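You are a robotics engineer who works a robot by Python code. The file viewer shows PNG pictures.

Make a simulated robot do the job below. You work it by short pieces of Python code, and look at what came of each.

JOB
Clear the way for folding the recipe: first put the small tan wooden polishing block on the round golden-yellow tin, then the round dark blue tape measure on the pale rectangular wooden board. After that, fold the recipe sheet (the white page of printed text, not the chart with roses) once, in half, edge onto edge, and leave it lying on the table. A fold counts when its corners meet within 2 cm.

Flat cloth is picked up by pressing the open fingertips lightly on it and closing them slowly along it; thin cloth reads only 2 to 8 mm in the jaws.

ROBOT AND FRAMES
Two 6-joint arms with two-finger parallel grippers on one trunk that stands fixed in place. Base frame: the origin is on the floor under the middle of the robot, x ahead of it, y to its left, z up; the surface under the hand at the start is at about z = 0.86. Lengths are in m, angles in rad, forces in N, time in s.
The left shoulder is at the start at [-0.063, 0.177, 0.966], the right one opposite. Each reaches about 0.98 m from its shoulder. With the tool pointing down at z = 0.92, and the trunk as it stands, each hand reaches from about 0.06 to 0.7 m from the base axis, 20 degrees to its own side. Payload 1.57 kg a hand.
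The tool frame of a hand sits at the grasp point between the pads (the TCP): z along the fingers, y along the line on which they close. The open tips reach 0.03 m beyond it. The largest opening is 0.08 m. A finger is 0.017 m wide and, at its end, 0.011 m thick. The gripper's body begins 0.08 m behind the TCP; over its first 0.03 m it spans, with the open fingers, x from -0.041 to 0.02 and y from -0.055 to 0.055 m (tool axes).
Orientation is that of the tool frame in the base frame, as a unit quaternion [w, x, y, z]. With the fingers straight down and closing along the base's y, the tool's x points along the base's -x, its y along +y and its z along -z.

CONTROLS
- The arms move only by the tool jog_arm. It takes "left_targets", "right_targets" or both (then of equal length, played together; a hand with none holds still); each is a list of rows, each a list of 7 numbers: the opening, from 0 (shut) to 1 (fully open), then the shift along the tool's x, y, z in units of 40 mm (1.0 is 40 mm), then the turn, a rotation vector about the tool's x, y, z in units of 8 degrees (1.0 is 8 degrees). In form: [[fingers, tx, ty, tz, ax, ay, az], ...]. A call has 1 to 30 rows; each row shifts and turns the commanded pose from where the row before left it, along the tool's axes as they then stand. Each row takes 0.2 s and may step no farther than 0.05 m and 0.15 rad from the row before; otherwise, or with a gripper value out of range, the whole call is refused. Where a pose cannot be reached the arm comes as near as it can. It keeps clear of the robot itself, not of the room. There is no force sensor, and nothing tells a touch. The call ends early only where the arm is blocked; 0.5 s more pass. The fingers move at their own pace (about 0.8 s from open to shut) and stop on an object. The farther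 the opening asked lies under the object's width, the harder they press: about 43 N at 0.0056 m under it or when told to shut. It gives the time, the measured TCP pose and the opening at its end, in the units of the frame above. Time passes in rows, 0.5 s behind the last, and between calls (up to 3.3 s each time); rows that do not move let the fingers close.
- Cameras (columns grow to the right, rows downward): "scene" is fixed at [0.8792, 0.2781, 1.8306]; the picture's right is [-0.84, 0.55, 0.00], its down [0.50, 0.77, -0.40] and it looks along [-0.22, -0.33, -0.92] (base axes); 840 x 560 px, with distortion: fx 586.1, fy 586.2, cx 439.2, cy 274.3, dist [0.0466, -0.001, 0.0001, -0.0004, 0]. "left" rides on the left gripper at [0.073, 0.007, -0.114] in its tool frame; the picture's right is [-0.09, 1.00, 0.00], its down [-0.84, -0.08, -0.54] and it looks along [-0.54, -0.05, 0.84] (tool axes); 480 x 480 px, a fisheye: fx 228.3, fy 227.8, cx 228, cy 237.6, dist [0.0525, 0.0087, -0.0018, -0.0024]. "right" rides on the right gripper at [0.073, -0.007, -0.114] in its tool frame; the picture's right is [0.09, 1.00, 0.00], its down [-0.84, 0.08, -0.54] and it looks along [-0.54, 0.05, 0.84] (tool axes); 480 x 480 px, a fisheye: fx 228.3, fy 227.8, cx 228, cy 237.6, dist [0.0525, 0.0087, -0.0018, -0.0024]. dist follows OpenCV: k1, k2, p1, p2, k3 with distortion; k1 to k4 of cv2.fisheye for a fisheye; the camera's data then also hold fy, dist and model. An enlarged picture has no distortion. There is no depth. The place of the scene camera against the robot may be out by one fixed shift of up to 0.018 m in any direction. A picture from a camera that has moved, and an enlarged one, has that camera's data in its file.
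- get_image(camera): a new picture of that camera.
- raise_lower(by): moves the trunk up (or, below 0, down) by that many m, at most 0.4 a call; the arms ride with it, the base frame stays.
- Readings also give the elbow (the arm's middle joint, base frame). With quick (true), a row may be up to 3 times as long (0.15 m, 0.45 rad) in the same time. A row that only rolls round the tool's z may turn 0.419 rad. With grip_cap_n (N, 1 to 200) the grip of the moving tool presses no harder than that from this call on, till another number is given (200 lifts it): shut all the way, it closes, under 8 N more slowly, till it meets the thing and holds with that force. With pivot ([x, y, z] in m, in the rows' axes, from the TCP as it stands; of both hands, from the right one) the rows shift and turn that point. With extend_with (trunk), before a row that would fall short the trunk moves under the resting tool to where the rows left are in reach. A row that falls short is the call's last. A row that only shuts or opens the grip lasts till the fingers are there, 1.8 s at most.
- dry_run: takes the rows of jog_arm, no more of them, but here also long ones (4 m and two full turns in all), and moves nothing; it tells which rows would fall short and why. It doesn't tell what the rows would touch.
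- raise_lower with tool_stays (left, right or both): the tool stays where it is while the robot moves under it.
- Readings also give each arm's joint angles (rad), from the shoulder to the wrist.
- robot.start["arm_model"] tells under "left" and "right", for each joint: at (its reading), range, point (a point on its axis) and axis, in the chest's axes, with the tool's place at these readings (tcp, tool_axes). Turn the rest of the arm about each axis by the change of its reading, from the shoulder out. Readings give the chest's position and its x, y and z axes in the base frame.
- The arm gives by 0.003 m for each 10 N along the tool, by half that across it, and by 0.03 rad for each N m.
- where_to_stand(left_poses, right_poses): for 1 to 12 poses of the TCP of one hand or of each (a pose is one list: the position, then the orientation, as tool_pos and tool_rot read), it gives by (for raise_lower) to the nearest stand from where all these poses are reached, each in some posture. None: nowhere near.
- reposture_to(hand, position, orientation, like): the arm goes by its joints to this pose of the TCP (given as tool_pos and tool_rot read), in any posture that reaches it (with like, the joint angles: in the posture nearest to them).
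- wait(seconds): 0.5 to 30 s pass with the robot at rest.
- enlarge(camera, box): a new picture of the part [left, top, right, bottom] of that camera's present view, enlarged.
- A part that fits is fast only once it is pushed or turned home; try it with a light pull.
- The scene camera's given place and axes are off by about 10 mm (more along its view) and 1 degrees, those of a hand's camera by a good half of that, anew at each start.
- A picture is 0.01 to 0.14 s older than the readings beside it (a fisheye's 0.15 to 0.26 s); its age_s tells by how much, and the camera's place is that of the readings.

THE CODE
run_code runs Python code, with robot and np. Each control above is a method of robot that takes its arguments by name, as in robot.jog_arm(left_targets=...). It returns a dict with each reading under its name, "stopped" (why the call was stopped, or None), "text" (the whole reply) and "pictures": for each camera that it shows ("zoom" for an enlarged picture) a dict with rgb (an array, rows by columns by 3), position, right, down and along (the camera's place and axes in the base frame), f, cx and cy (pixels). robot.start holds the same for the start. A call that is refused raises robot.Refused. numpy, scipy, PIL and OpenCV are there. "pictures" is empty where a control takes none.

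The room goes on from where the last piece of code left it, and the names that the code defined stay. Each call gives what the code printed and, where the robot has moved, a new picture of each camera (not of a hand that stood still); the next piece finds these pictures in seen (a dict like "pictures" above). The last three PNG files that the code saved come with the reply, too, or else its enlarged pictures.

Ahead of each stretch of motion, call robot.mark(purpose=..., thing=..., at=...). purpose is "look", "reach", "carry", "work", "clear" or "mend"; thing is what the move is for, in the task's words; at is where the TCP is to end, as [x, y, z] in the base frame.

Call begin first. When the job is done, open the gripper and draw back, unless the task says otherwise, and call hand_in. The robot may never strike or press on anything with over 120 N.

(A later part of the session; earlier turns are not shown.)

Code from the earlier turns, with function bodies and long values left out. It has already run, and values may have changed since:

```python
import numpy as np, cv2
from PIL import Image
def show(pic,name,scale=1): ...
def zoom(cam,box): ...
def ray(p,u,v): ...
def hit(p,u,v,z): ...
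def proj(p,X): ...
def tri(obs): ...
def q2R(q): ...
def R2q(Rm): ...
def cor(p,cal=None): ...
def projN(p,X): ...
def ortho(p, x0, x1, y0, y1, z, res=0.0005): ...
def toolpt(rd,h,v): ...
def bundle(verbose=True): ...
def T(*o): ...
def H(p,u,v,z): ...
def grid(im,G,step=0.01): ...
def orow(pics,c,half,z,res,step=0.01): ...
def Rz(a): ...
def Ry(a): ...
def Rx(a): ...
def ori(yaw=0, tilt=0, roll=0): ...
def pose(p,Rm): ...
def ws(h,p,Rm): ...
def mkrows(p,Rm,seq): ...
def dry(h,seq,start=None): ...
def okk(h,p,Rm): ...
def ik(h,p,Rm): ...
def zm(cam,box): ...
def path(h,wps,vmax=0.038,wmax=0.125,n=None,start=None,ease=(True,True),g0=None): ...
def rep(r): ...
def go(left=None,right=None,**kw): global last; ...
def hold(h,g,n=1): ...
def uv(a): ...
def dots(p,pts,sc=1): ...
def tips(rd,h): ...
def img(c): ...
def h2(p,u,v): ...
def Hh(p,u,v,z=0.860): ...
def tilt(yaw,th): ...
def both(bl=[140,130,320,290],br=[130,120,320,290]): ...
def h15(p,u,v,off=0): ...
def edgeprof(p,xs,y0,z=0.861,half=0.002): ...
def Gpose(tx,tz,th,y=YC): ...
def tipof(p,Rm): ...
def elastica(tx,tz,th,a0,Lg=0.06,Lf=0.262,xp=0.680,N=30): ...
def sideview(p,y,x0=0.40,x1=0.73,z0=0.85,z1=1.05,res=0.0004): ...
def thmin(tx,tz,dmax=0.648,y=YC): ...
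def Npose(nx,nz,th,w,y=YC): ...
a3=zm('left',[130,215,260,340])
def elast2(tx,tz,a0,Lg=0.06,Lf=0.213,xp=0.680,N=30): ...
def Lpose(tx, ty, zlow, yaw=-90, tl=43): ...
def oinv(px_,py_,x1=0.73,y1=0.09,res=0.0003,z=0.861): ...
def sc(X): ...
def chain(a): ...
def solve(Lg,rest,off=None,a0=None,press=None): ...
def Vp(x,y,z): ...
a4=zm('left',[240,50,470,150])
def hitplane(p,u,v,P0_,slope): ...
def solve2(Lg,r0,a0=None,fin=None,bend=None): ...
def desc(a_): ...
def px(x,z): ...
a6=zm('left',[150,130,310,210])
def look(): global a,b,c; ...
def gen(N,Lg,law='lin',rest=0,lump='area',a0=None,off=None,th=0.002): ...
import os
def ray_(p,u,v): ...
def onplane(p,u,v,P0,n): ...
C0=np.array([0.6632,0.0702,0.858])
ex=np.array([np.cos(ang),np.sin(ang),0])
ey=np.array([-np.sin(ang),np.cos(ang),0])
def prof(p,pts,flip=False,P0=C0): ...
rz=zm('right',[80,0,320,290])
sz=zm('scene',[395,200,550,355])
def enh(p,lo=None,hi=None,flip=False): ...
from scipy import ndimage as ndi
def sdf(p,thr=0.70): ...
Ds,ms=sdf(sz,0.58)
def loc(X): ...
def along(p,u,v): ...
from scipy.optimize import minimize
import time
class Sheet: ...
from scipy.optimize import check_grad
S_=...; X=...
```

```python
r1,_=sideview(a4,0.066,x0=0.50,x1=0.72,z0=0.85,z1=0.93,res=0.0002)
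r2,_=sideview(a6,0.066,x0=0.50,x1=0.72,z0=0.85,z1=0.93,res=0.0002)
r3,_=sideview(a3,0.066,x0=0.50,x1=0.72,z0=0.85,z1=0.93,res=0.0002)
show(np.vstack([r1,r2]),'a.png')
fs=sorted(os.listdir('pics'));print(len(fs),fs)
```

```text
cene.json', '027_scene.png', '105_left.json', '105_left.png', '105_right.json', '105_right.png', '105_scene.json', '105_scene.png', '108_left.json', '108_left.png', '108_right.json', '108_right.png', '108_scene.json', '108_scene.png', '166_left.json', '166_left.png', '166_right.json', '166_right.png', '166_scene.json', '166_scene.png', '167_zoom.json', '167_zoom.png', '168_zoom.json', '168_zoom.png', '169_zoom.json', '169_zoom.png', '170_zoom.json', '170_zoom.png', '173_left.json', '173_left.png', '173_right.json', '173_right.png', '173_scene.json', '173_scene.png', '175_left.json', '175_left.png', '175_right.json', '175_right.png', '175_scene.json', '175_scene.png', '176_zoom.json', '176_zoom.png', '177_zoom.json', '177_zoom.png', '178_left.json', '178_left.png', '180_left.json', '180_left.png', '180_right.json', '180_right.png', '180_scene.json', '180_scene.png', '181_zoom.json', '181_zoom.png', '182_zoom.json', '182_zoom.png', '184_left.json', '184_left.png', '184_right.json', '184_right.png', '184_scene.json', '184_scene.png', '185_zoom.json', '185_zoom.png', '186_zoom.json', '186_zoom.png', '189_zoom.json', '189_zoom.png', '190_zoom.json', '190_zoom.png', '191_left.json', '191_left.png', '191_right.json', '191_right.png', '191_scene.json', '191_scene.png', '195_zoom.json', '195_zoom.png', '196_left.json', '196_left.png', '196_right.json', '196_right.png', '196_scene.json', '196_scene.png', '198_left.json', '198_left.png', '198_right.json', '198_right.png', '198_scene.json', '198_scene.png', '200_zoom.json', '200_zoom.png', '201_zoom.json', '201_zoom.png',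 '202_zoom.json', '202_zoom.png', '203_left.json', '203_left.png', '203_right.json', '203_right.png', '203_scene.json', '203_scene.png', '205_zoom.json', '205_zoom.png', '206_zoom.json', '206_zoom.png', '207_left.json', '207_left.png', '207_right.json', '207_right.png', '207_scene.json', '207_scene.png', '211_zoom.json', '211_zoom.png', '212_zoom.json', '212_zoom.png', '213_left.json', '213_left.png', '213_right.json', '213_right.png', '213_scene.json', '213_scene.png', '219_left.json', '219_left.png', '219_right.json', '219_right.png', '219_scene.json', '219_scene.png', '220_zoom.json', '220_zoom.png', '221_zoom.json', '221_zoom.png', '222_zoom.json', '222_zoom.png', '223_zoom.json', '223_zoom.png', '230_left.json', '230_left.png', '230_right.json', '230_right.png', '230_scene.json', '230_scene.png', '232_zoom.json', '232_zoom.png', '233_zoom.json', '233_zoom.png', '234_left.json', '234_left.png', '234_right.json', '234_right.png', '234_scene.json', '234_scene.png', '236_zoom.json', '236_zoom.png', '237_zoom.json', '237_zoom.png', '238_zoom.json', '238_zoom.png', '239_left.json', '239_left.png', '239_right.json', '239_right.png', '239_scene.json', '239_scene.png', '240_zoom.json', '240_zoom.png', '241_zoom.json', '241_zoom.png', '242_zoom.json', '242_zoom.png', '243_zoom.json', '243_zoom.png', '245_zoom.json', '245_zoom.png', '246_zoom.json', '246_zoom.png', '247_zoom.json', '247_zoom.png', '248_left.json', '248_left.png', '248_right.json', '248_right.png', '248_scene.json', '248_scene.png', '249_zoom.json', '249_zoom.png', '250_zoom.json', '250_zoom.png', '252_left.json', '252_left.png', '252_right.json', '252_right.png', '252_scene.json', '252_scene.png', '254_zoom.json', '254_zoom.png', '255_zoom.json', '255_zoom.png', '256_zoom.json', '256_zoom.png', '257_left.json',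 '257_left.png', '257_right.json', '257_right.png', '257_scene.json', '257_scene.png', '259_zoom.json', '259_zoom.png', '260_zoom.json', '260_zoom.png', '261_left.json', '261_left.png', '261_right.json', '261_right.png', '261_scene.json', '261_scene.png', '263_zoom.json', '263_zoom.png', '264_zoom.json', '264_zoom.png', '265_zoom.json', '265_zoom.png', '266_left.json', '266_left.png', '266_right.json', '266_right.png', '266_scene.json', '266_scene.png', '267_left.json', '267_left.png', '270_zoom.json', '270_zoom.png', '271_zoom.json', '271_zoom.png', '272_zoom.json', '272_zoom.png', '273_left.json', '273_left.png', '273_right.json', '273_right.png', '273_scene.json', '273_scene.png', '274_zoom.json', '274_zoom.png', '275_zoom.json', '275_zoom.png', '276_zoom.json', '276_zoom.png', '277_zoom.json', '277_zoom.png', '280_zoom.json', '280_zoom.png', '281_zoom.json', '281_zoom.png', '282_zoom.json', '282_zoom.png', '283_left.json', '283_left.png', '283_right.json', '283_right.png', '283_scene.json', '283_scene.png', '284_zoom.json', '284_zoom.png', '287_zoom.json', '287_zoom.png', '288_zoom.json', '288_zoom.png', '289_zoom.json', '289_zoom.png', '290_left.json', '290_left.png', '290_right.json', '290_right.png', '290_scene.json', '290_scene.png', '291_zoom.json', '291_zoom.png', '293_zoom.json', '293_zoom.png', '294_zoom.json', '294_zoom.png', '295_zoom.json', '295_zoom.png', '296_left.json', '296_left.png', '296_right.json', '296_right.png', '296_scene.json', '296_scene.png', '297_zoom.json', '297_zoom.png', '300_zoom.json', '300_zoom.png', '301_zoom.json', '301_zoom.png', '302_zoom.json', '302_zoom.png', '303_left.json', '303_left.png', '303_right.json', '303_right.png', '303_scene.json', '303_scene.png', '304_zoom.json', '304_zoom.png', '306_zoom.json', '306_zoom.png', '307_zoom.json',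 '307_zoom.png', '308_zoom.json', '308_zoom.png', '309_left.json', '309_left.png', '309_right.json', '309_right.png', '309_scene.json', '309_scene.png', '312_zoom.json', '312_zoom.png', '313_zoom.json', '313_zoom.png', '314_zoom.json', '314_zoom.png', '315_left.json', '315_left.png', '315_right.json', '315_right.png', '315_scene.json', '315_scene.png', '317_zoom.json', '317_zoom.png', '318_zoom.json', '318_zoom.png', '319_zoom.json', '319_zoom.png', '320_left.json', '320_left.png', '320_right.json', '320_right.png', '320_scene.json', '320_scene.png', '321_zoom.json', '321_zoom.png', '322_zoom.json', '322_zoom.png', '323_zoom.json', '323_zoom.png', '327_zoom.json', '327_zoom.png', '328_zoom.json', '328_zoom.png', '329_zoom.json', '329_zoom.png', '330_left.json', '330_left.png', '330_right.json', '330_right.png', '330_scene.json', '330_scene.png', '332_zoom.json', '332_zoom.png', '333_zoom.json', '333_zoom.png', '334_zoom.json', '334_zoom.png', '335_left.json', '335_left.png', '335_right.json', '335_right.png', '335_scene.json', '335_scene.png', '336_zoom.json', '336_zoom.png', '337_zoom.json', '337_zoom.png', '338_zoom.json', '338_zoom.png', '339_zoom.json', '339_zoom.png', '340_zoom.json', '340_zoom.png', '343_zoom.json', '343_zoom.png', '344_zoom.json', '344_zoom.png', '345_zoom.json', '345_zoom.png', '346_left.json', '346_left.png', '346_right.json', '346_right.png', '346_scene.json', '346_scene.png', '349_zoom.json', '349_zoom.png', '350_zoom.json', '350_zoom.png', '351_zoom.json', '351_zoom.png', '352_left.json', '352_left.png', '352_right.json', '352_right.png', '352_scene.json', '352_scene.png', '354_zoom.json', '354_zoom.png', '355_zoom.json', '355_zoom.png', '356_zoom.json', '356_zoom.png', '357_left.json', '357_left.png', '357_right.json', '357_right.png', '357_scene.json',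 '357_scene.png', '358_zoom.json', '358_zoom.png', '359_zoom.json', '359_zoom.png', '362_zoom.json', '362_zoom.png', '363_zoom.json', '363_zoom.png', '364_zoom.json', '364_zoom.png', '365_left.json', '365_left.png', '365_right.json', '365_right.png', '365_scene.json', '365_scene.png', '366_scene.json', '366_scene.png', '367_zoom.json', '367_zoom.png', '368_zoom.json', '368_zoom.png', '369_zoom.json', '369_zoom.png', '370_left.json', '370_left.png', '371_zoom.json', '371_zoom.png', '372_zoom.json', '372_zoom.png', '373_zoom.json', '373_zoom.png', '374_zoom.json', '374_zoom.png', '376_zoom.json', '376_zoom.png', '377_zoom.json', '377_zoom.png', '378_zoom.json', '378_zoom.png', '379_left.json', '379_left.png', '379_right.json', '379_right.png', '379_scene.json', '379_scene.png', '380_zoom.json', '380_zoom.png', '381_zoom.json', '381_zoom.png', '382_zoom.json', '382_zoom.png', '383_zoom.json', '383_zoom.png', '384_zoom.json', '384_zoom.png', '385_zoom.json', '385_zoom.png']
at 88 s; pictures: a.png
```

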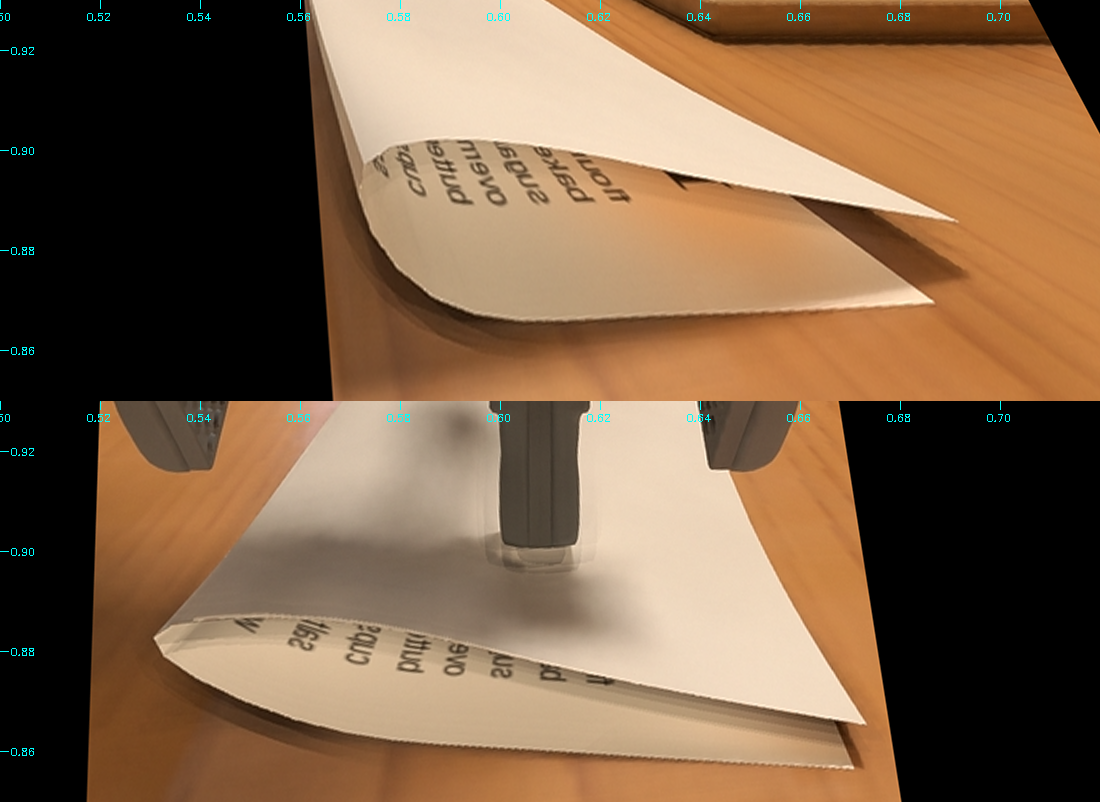

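```python
def sheet_(names,w=300,cols=6):
    ims=[]
    for n in names:
        im=np.asarray(Image.open('pics/'+n).convert('RGB').resize((w,w),Image.LANCZOS)).copy();cv2.putText(im,n[:5],(5,20),0,0.6,(255,0,0),2);ims.append(im)
    while len(ims)%cols: ims.append(ims[0]*0)
    return np.vstack([np.hstack(ims[i:i+cols]) for i in range(0,len(ims),cols)])
zs=[f for f in fs if f.endswith('zoom.png') and 232<=int(f[:3])<=364];print(len(zs))
show(sheet_(zs[:30]),'a.png');show(sheet_(zs[30:60]),'b.png');show(sheet_(zs[60:]),'c.png')
```

```text
82
at 88 s; pictures: a.png, b.png, c.png
```

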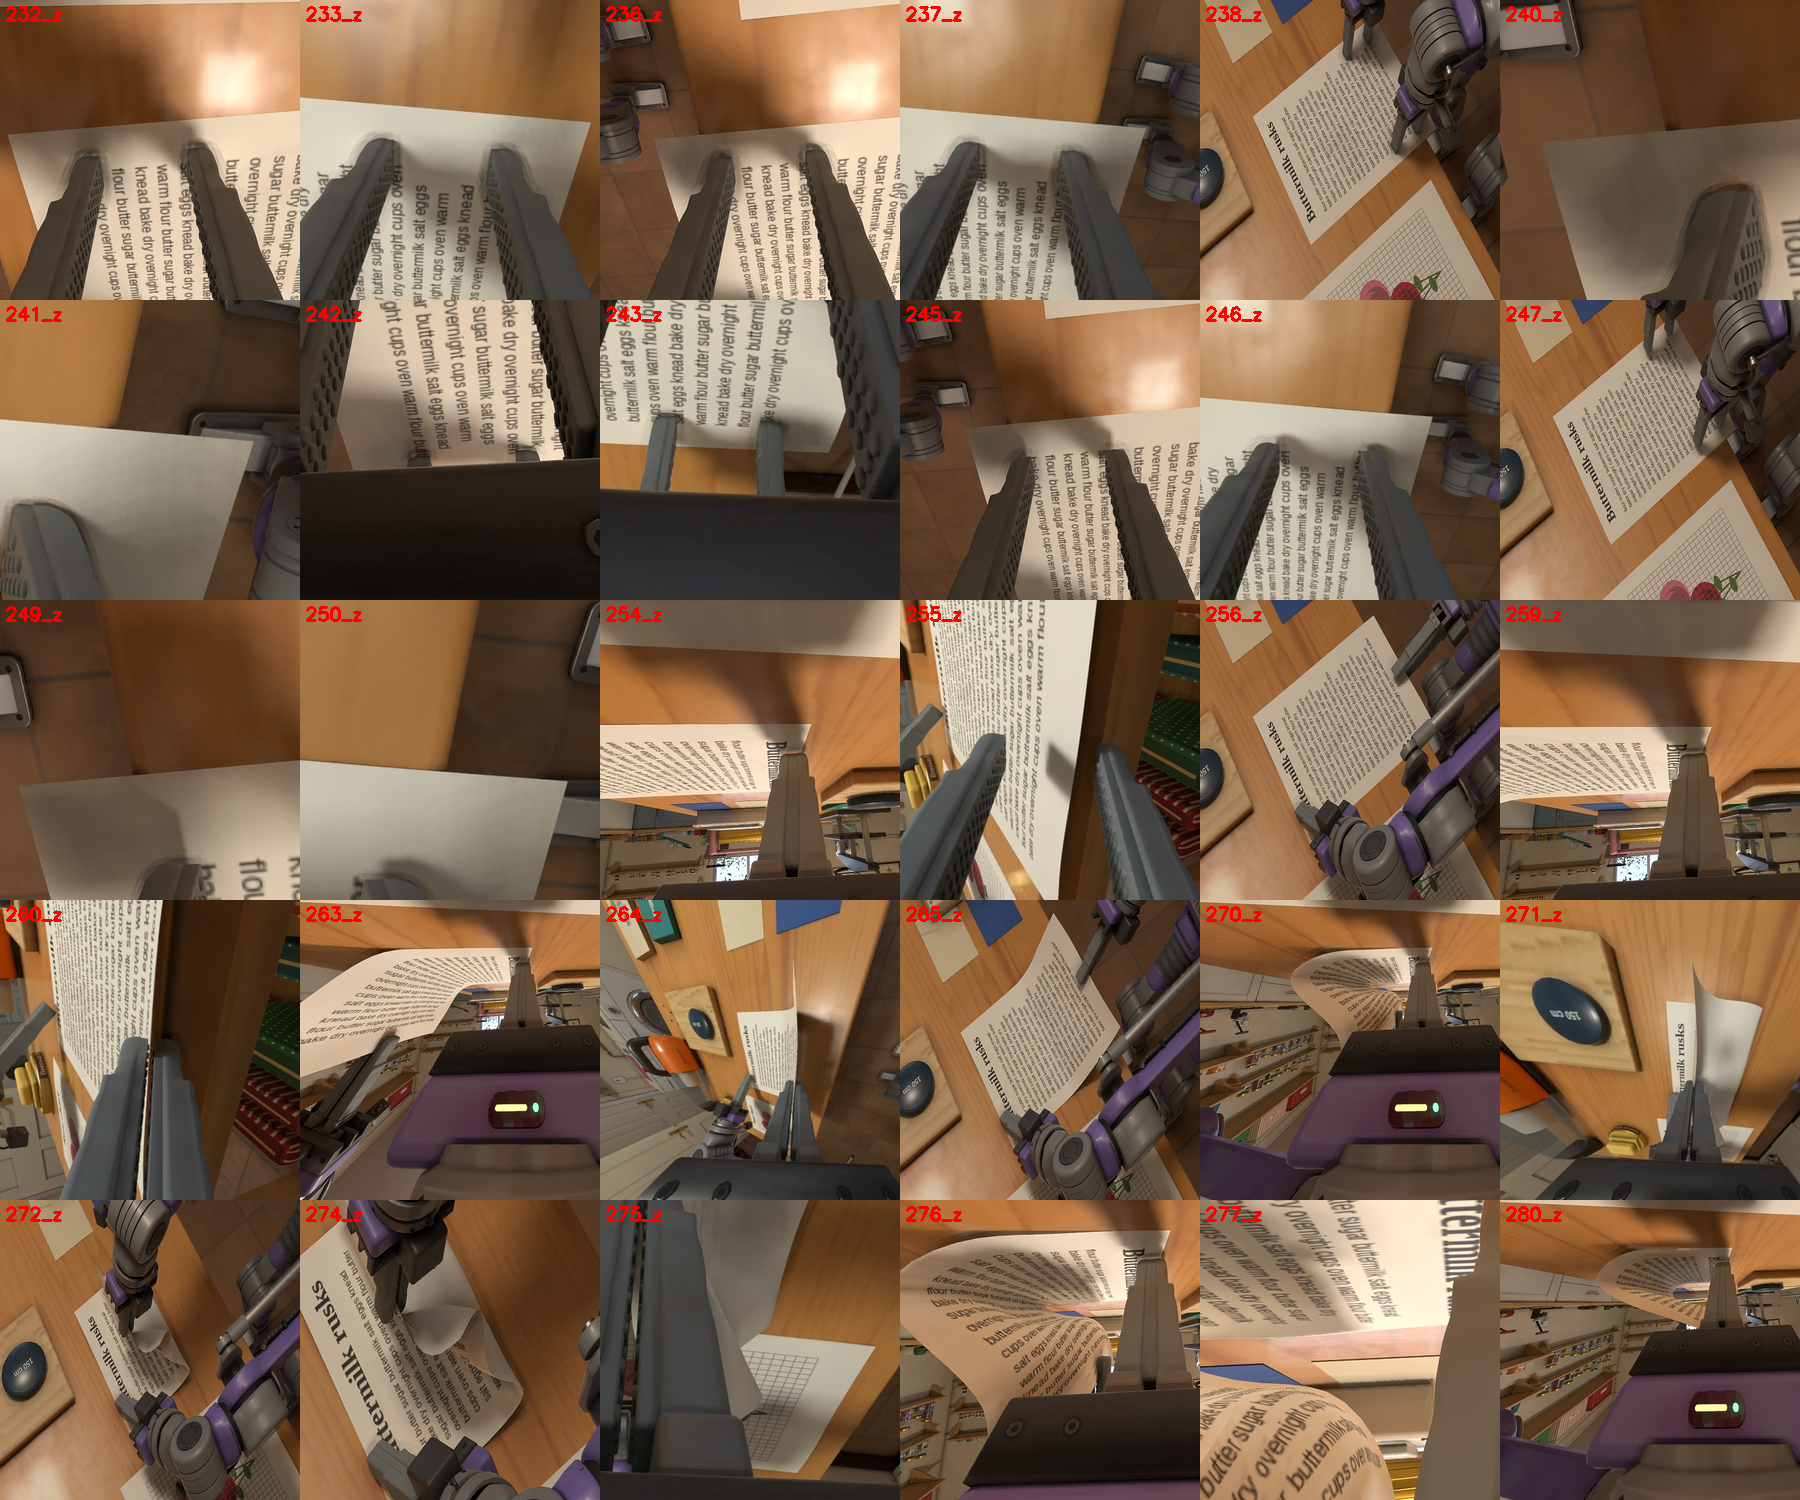

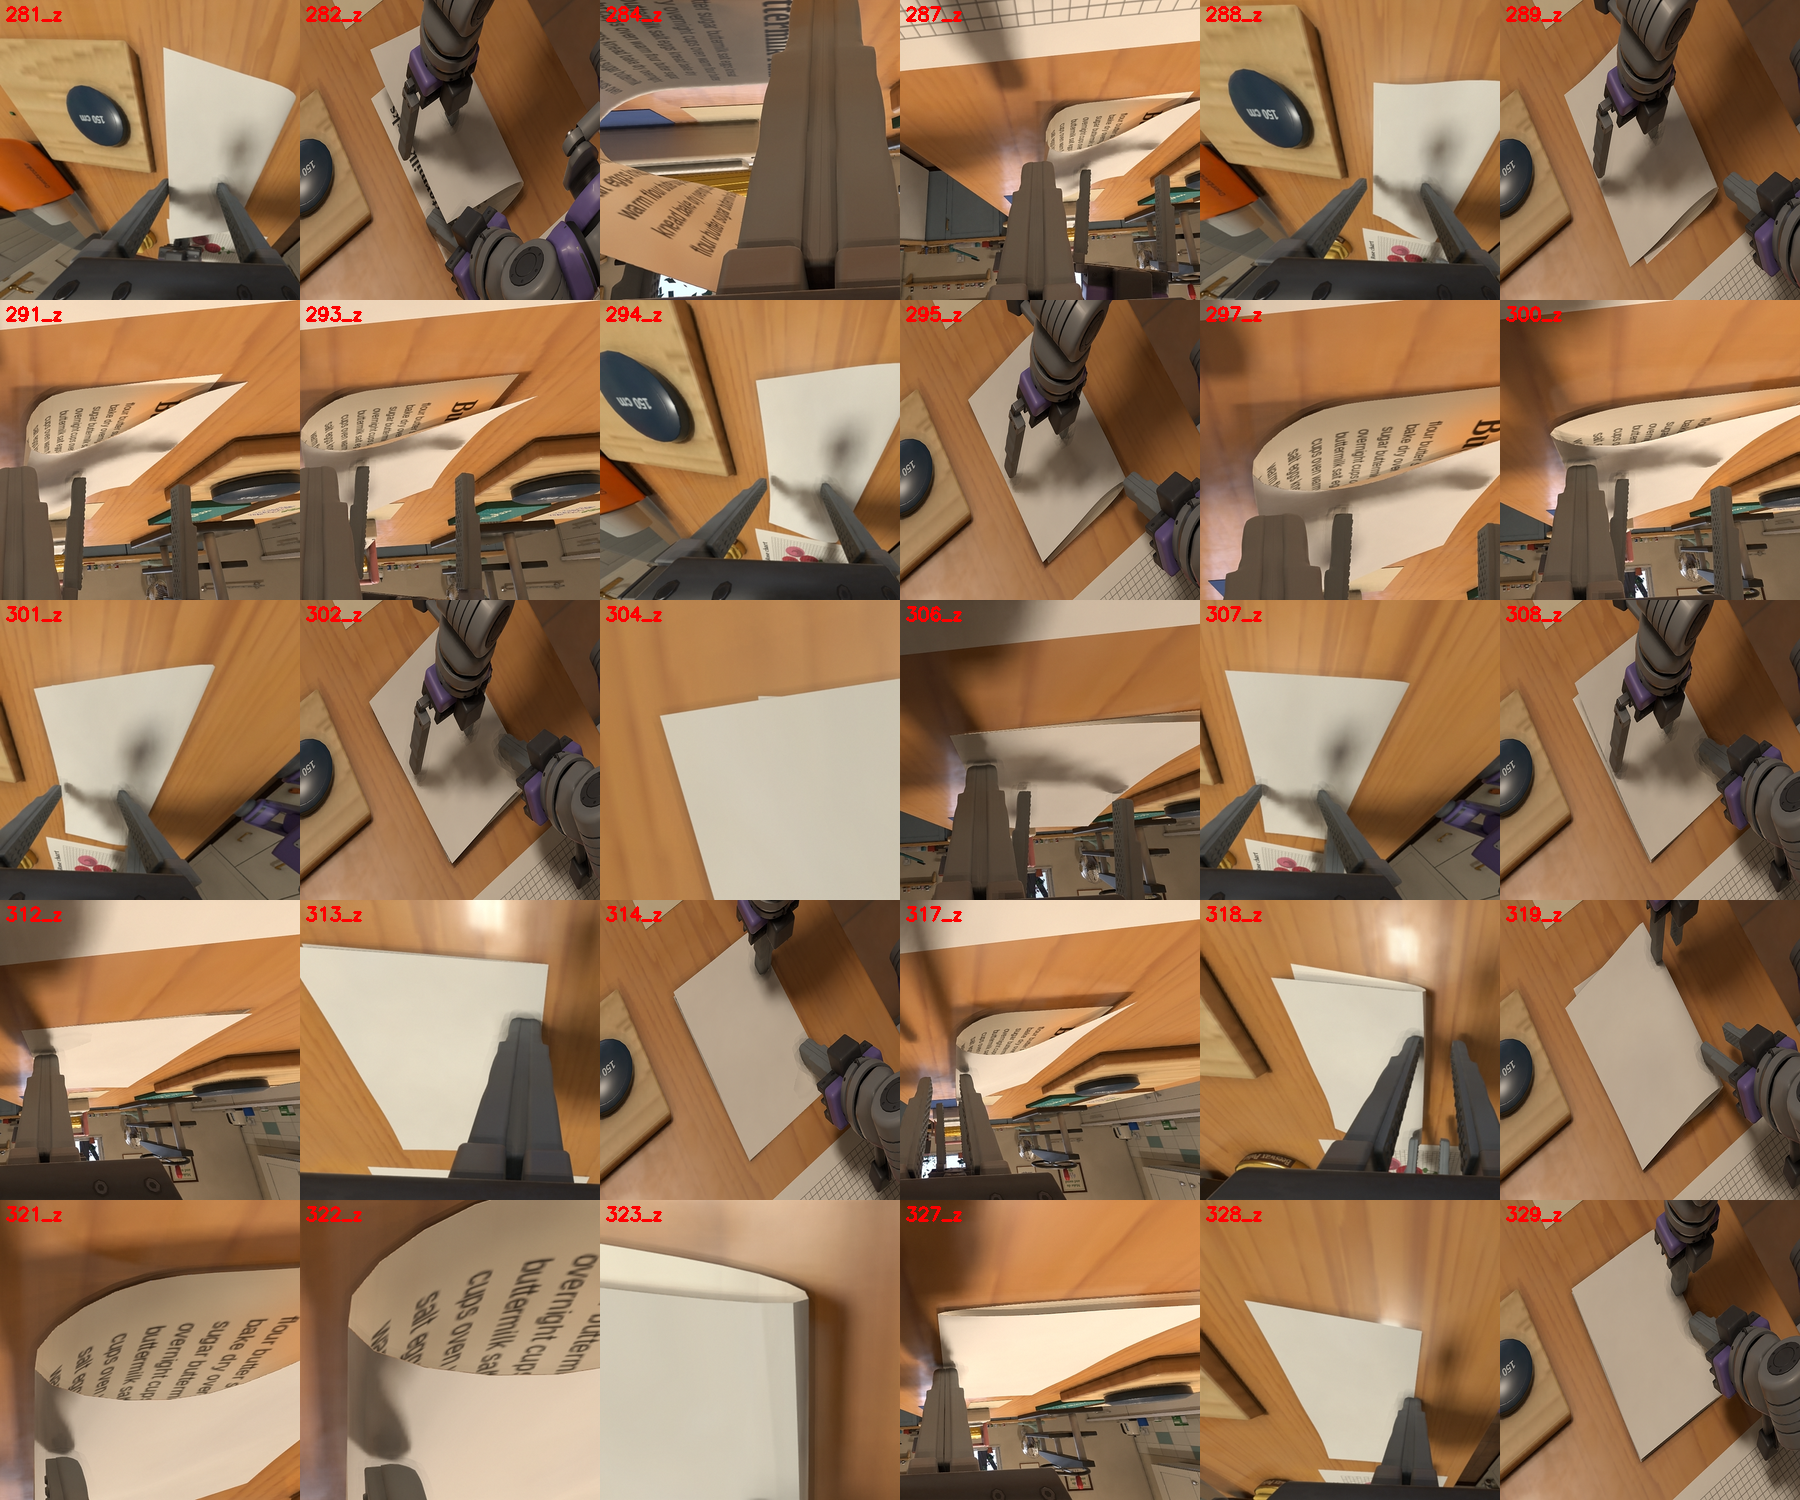

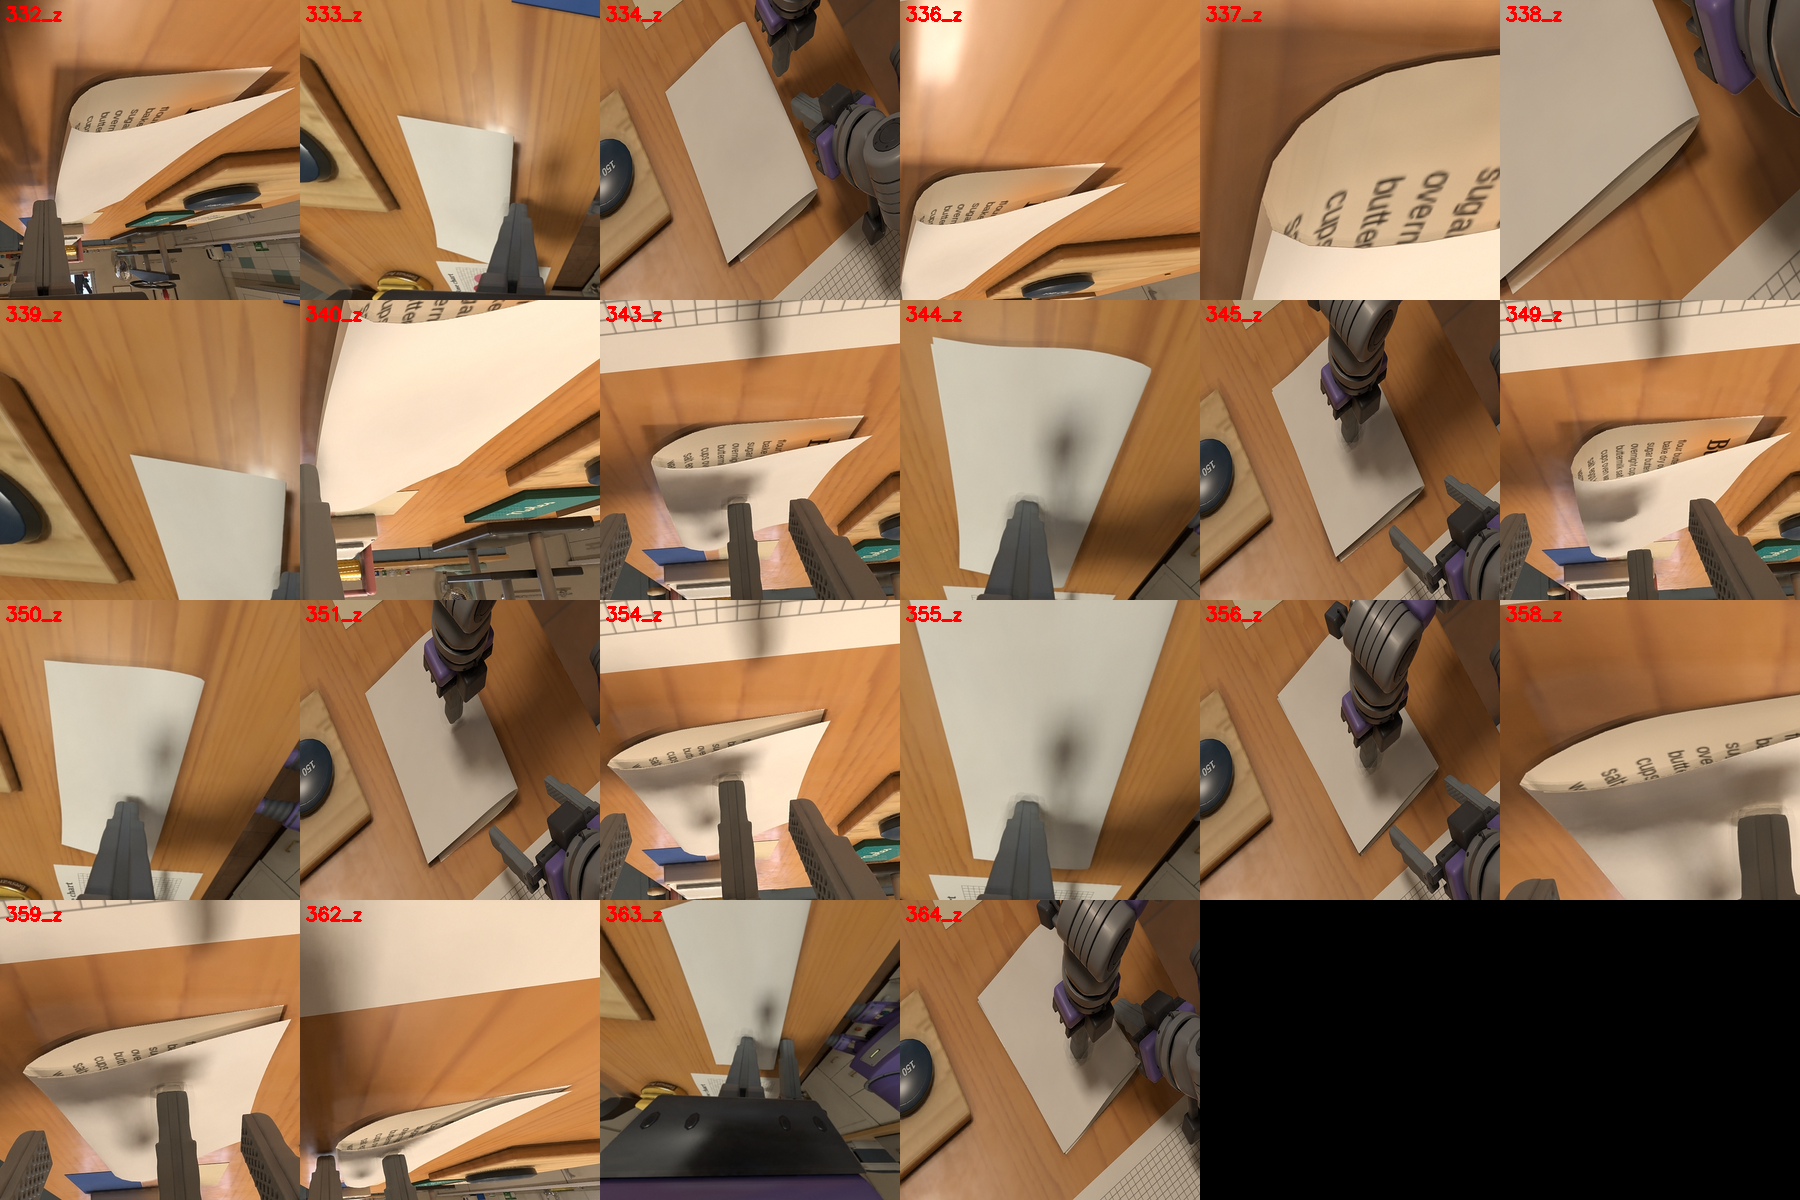

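```python
show(sheet_(['274_zoom.png','276_zoom.png','293_zoom.png','317_zoom.png','318_zoom.png','319_zoom.png'],600,3),'a.png');show(sheet_(['306_zoom.png','312_zoom.png','327_zoom.png','332_zoom.png','343_zoom.png','349_zoom.png'],600,3),'b.png')
```

```text
at 88 s; pictures: a.png, b.png
```

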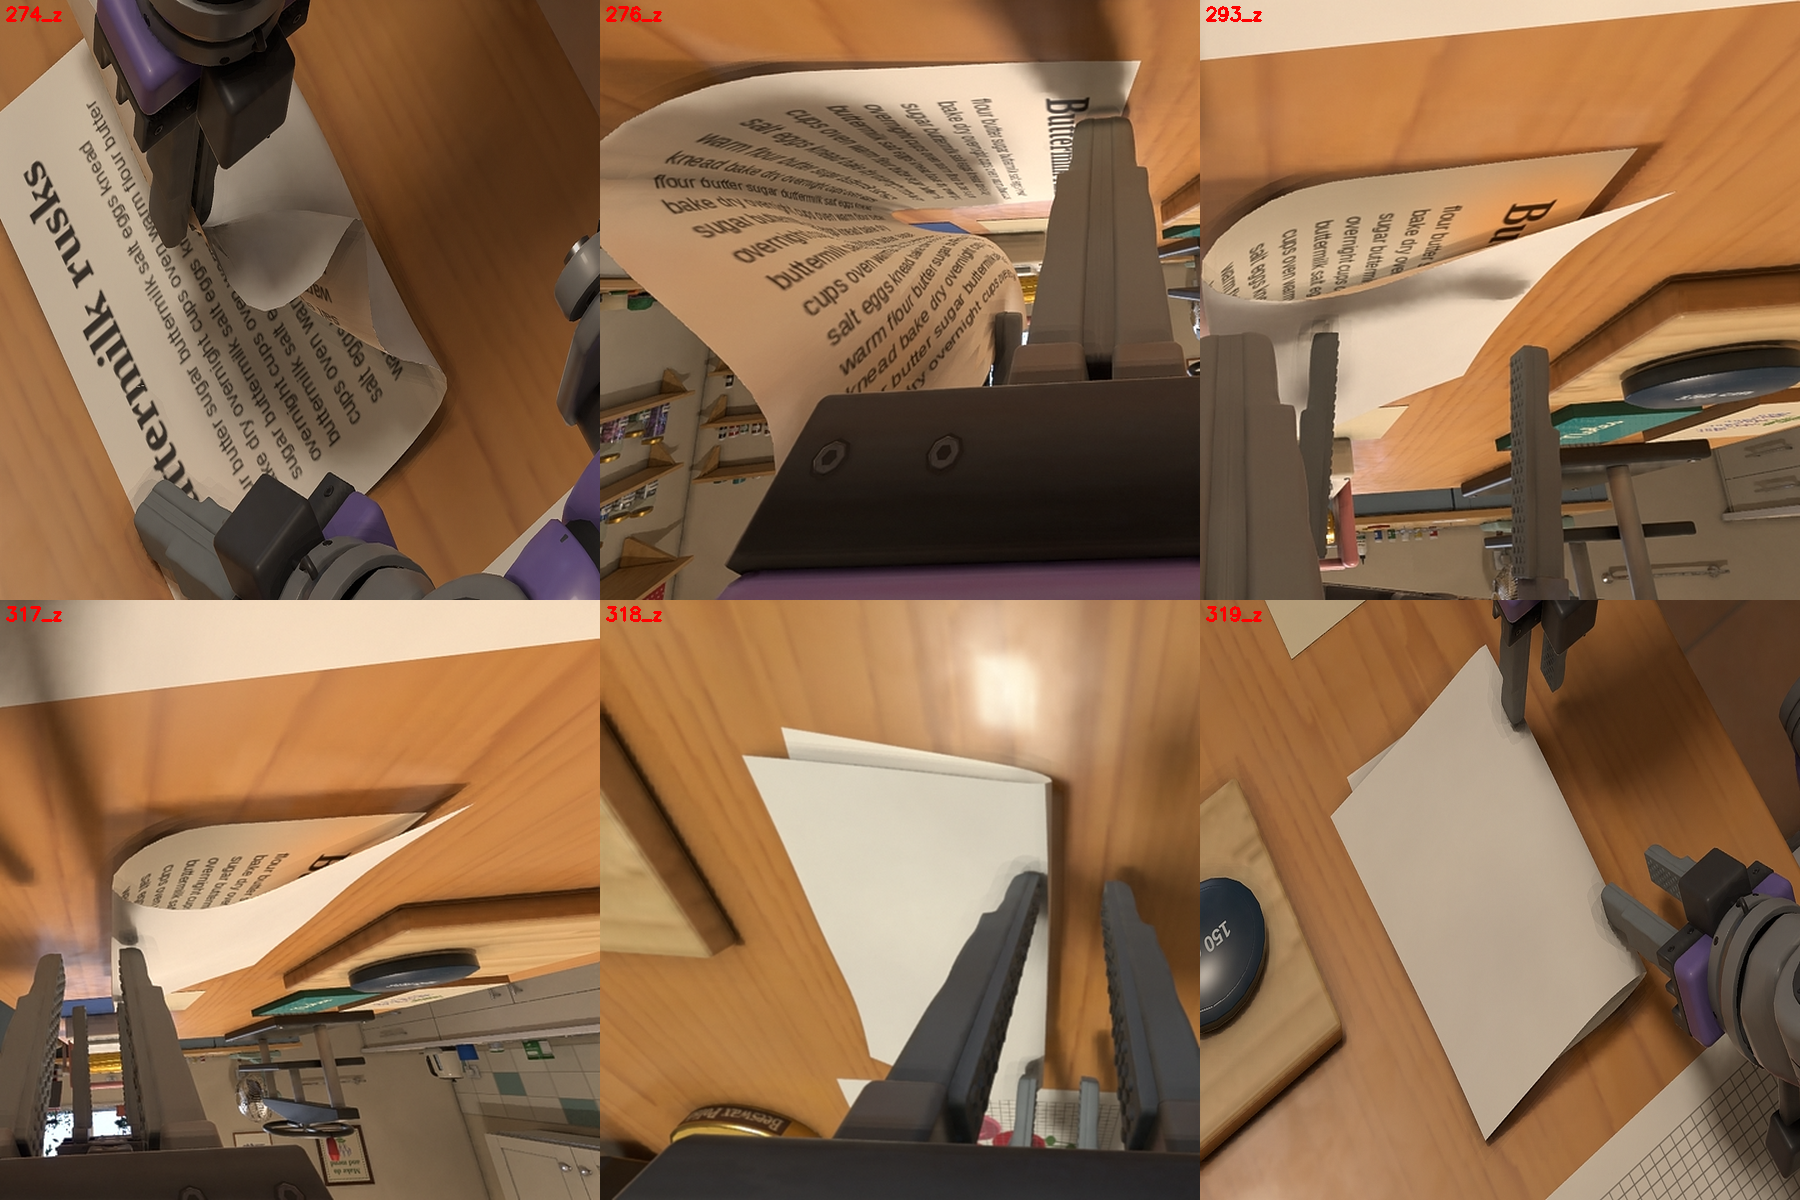

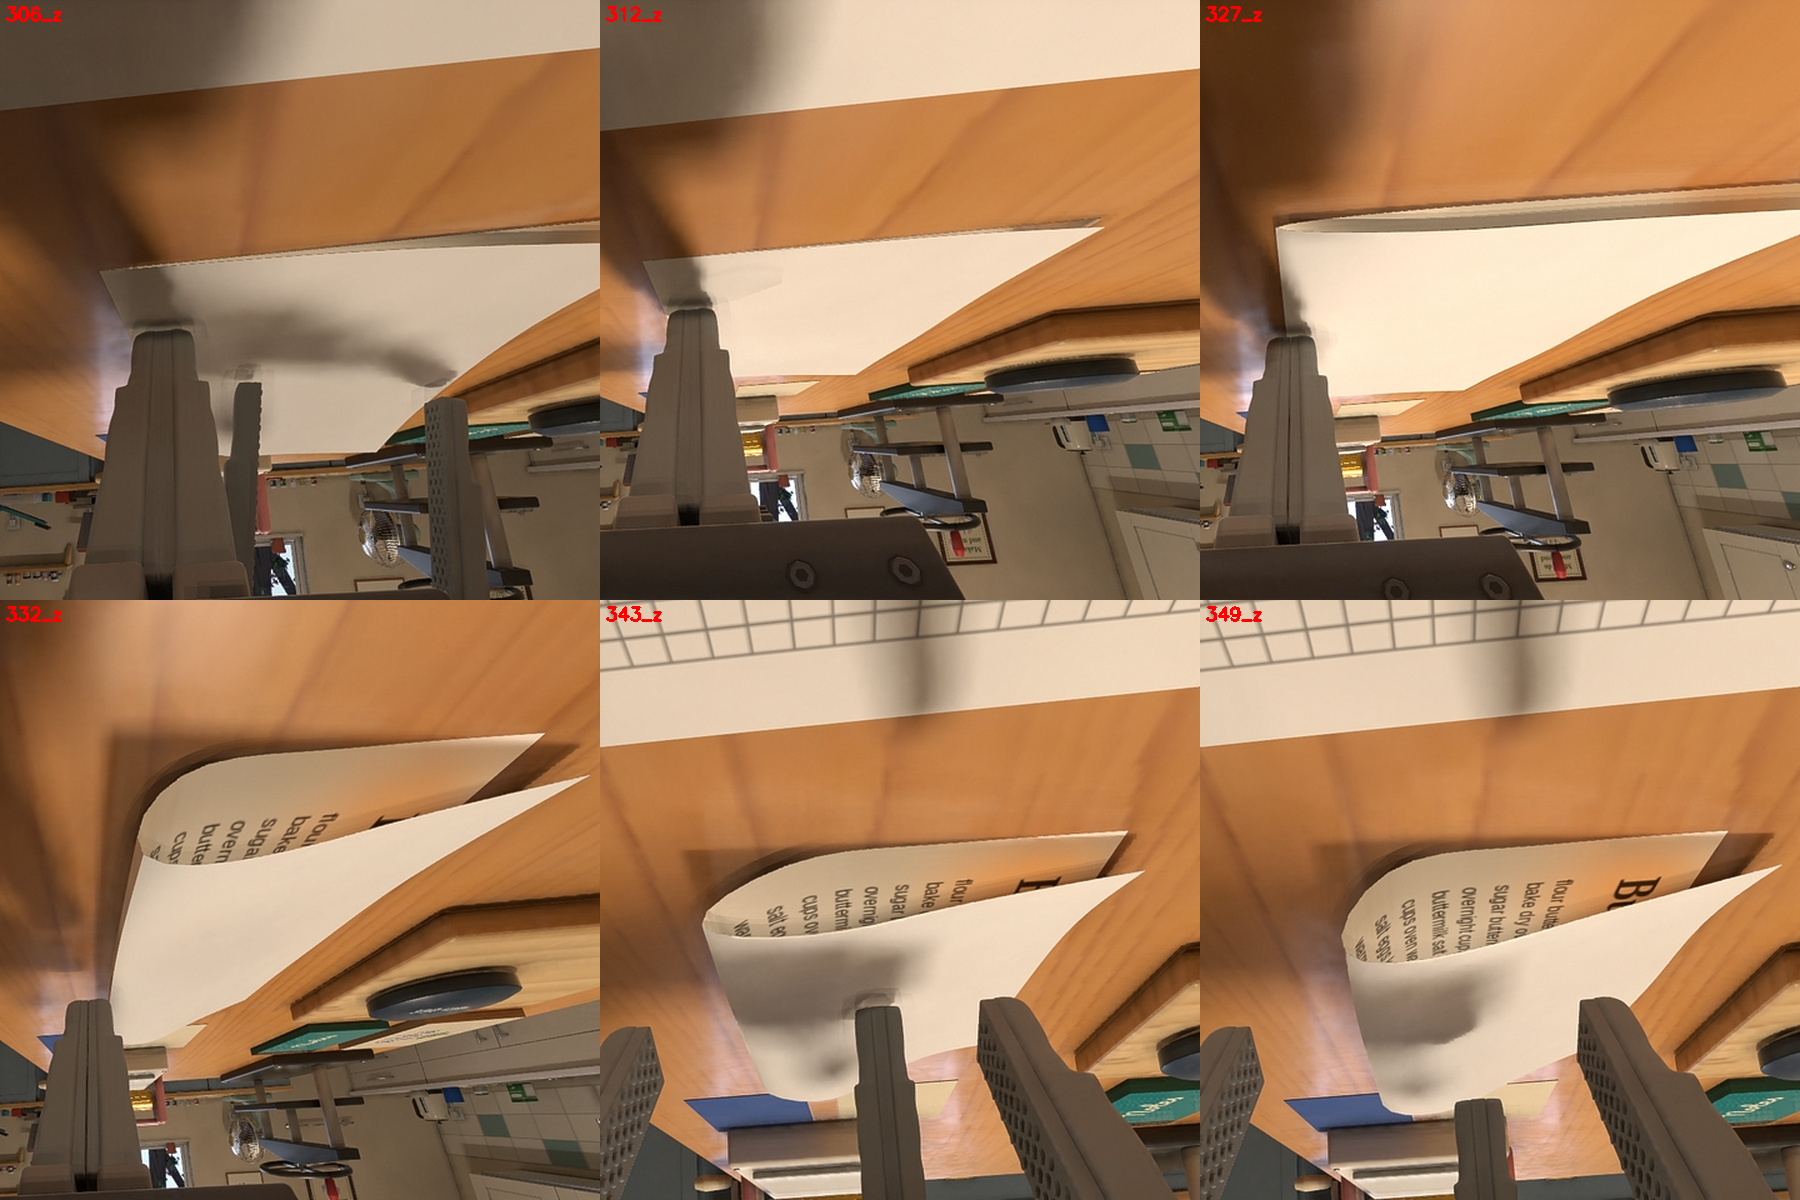

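```python
import json
def ld(n,cam):
    j=json.load(open('pics/%s.json'%n));p={k:(np.array(v) if isinstance(v,list) else v) for k,v in j.items()};p['rgb']=np.asarray(Image.open('pics/%s.png'%n).convert('RGB'));p['cam']=cam;return p
pa,pb,pc=ld('317_zoom','left'),ld('318_zoom','right'),ld('319_zoom','scene')
print({k:v for k,v in pa.items() if k!='rgb'})
show(grid(*ortho(pc,0.50,0.71,-0.17,0.09,0.861,0.0003)),'s.png');show(pa,'a.png',2);show(pb,'b.png',2)
```

```text
{'position': array([0.5582, 0.1786, 0.9617]), 'right': array([ 0.9959, -0.064 ,  0.0627]), 'down': array([-0.0766, -0.2448,  0.9666]), 'along': array([-0.0466, -0.9674, -0.2487]), 'f': 258.2, 'cx': 74.5, 'cy': 315.7, 'age_s': 0.228, 'cam': 'left'}
at 88 s; pictures: s.png, a.png, b.png
```

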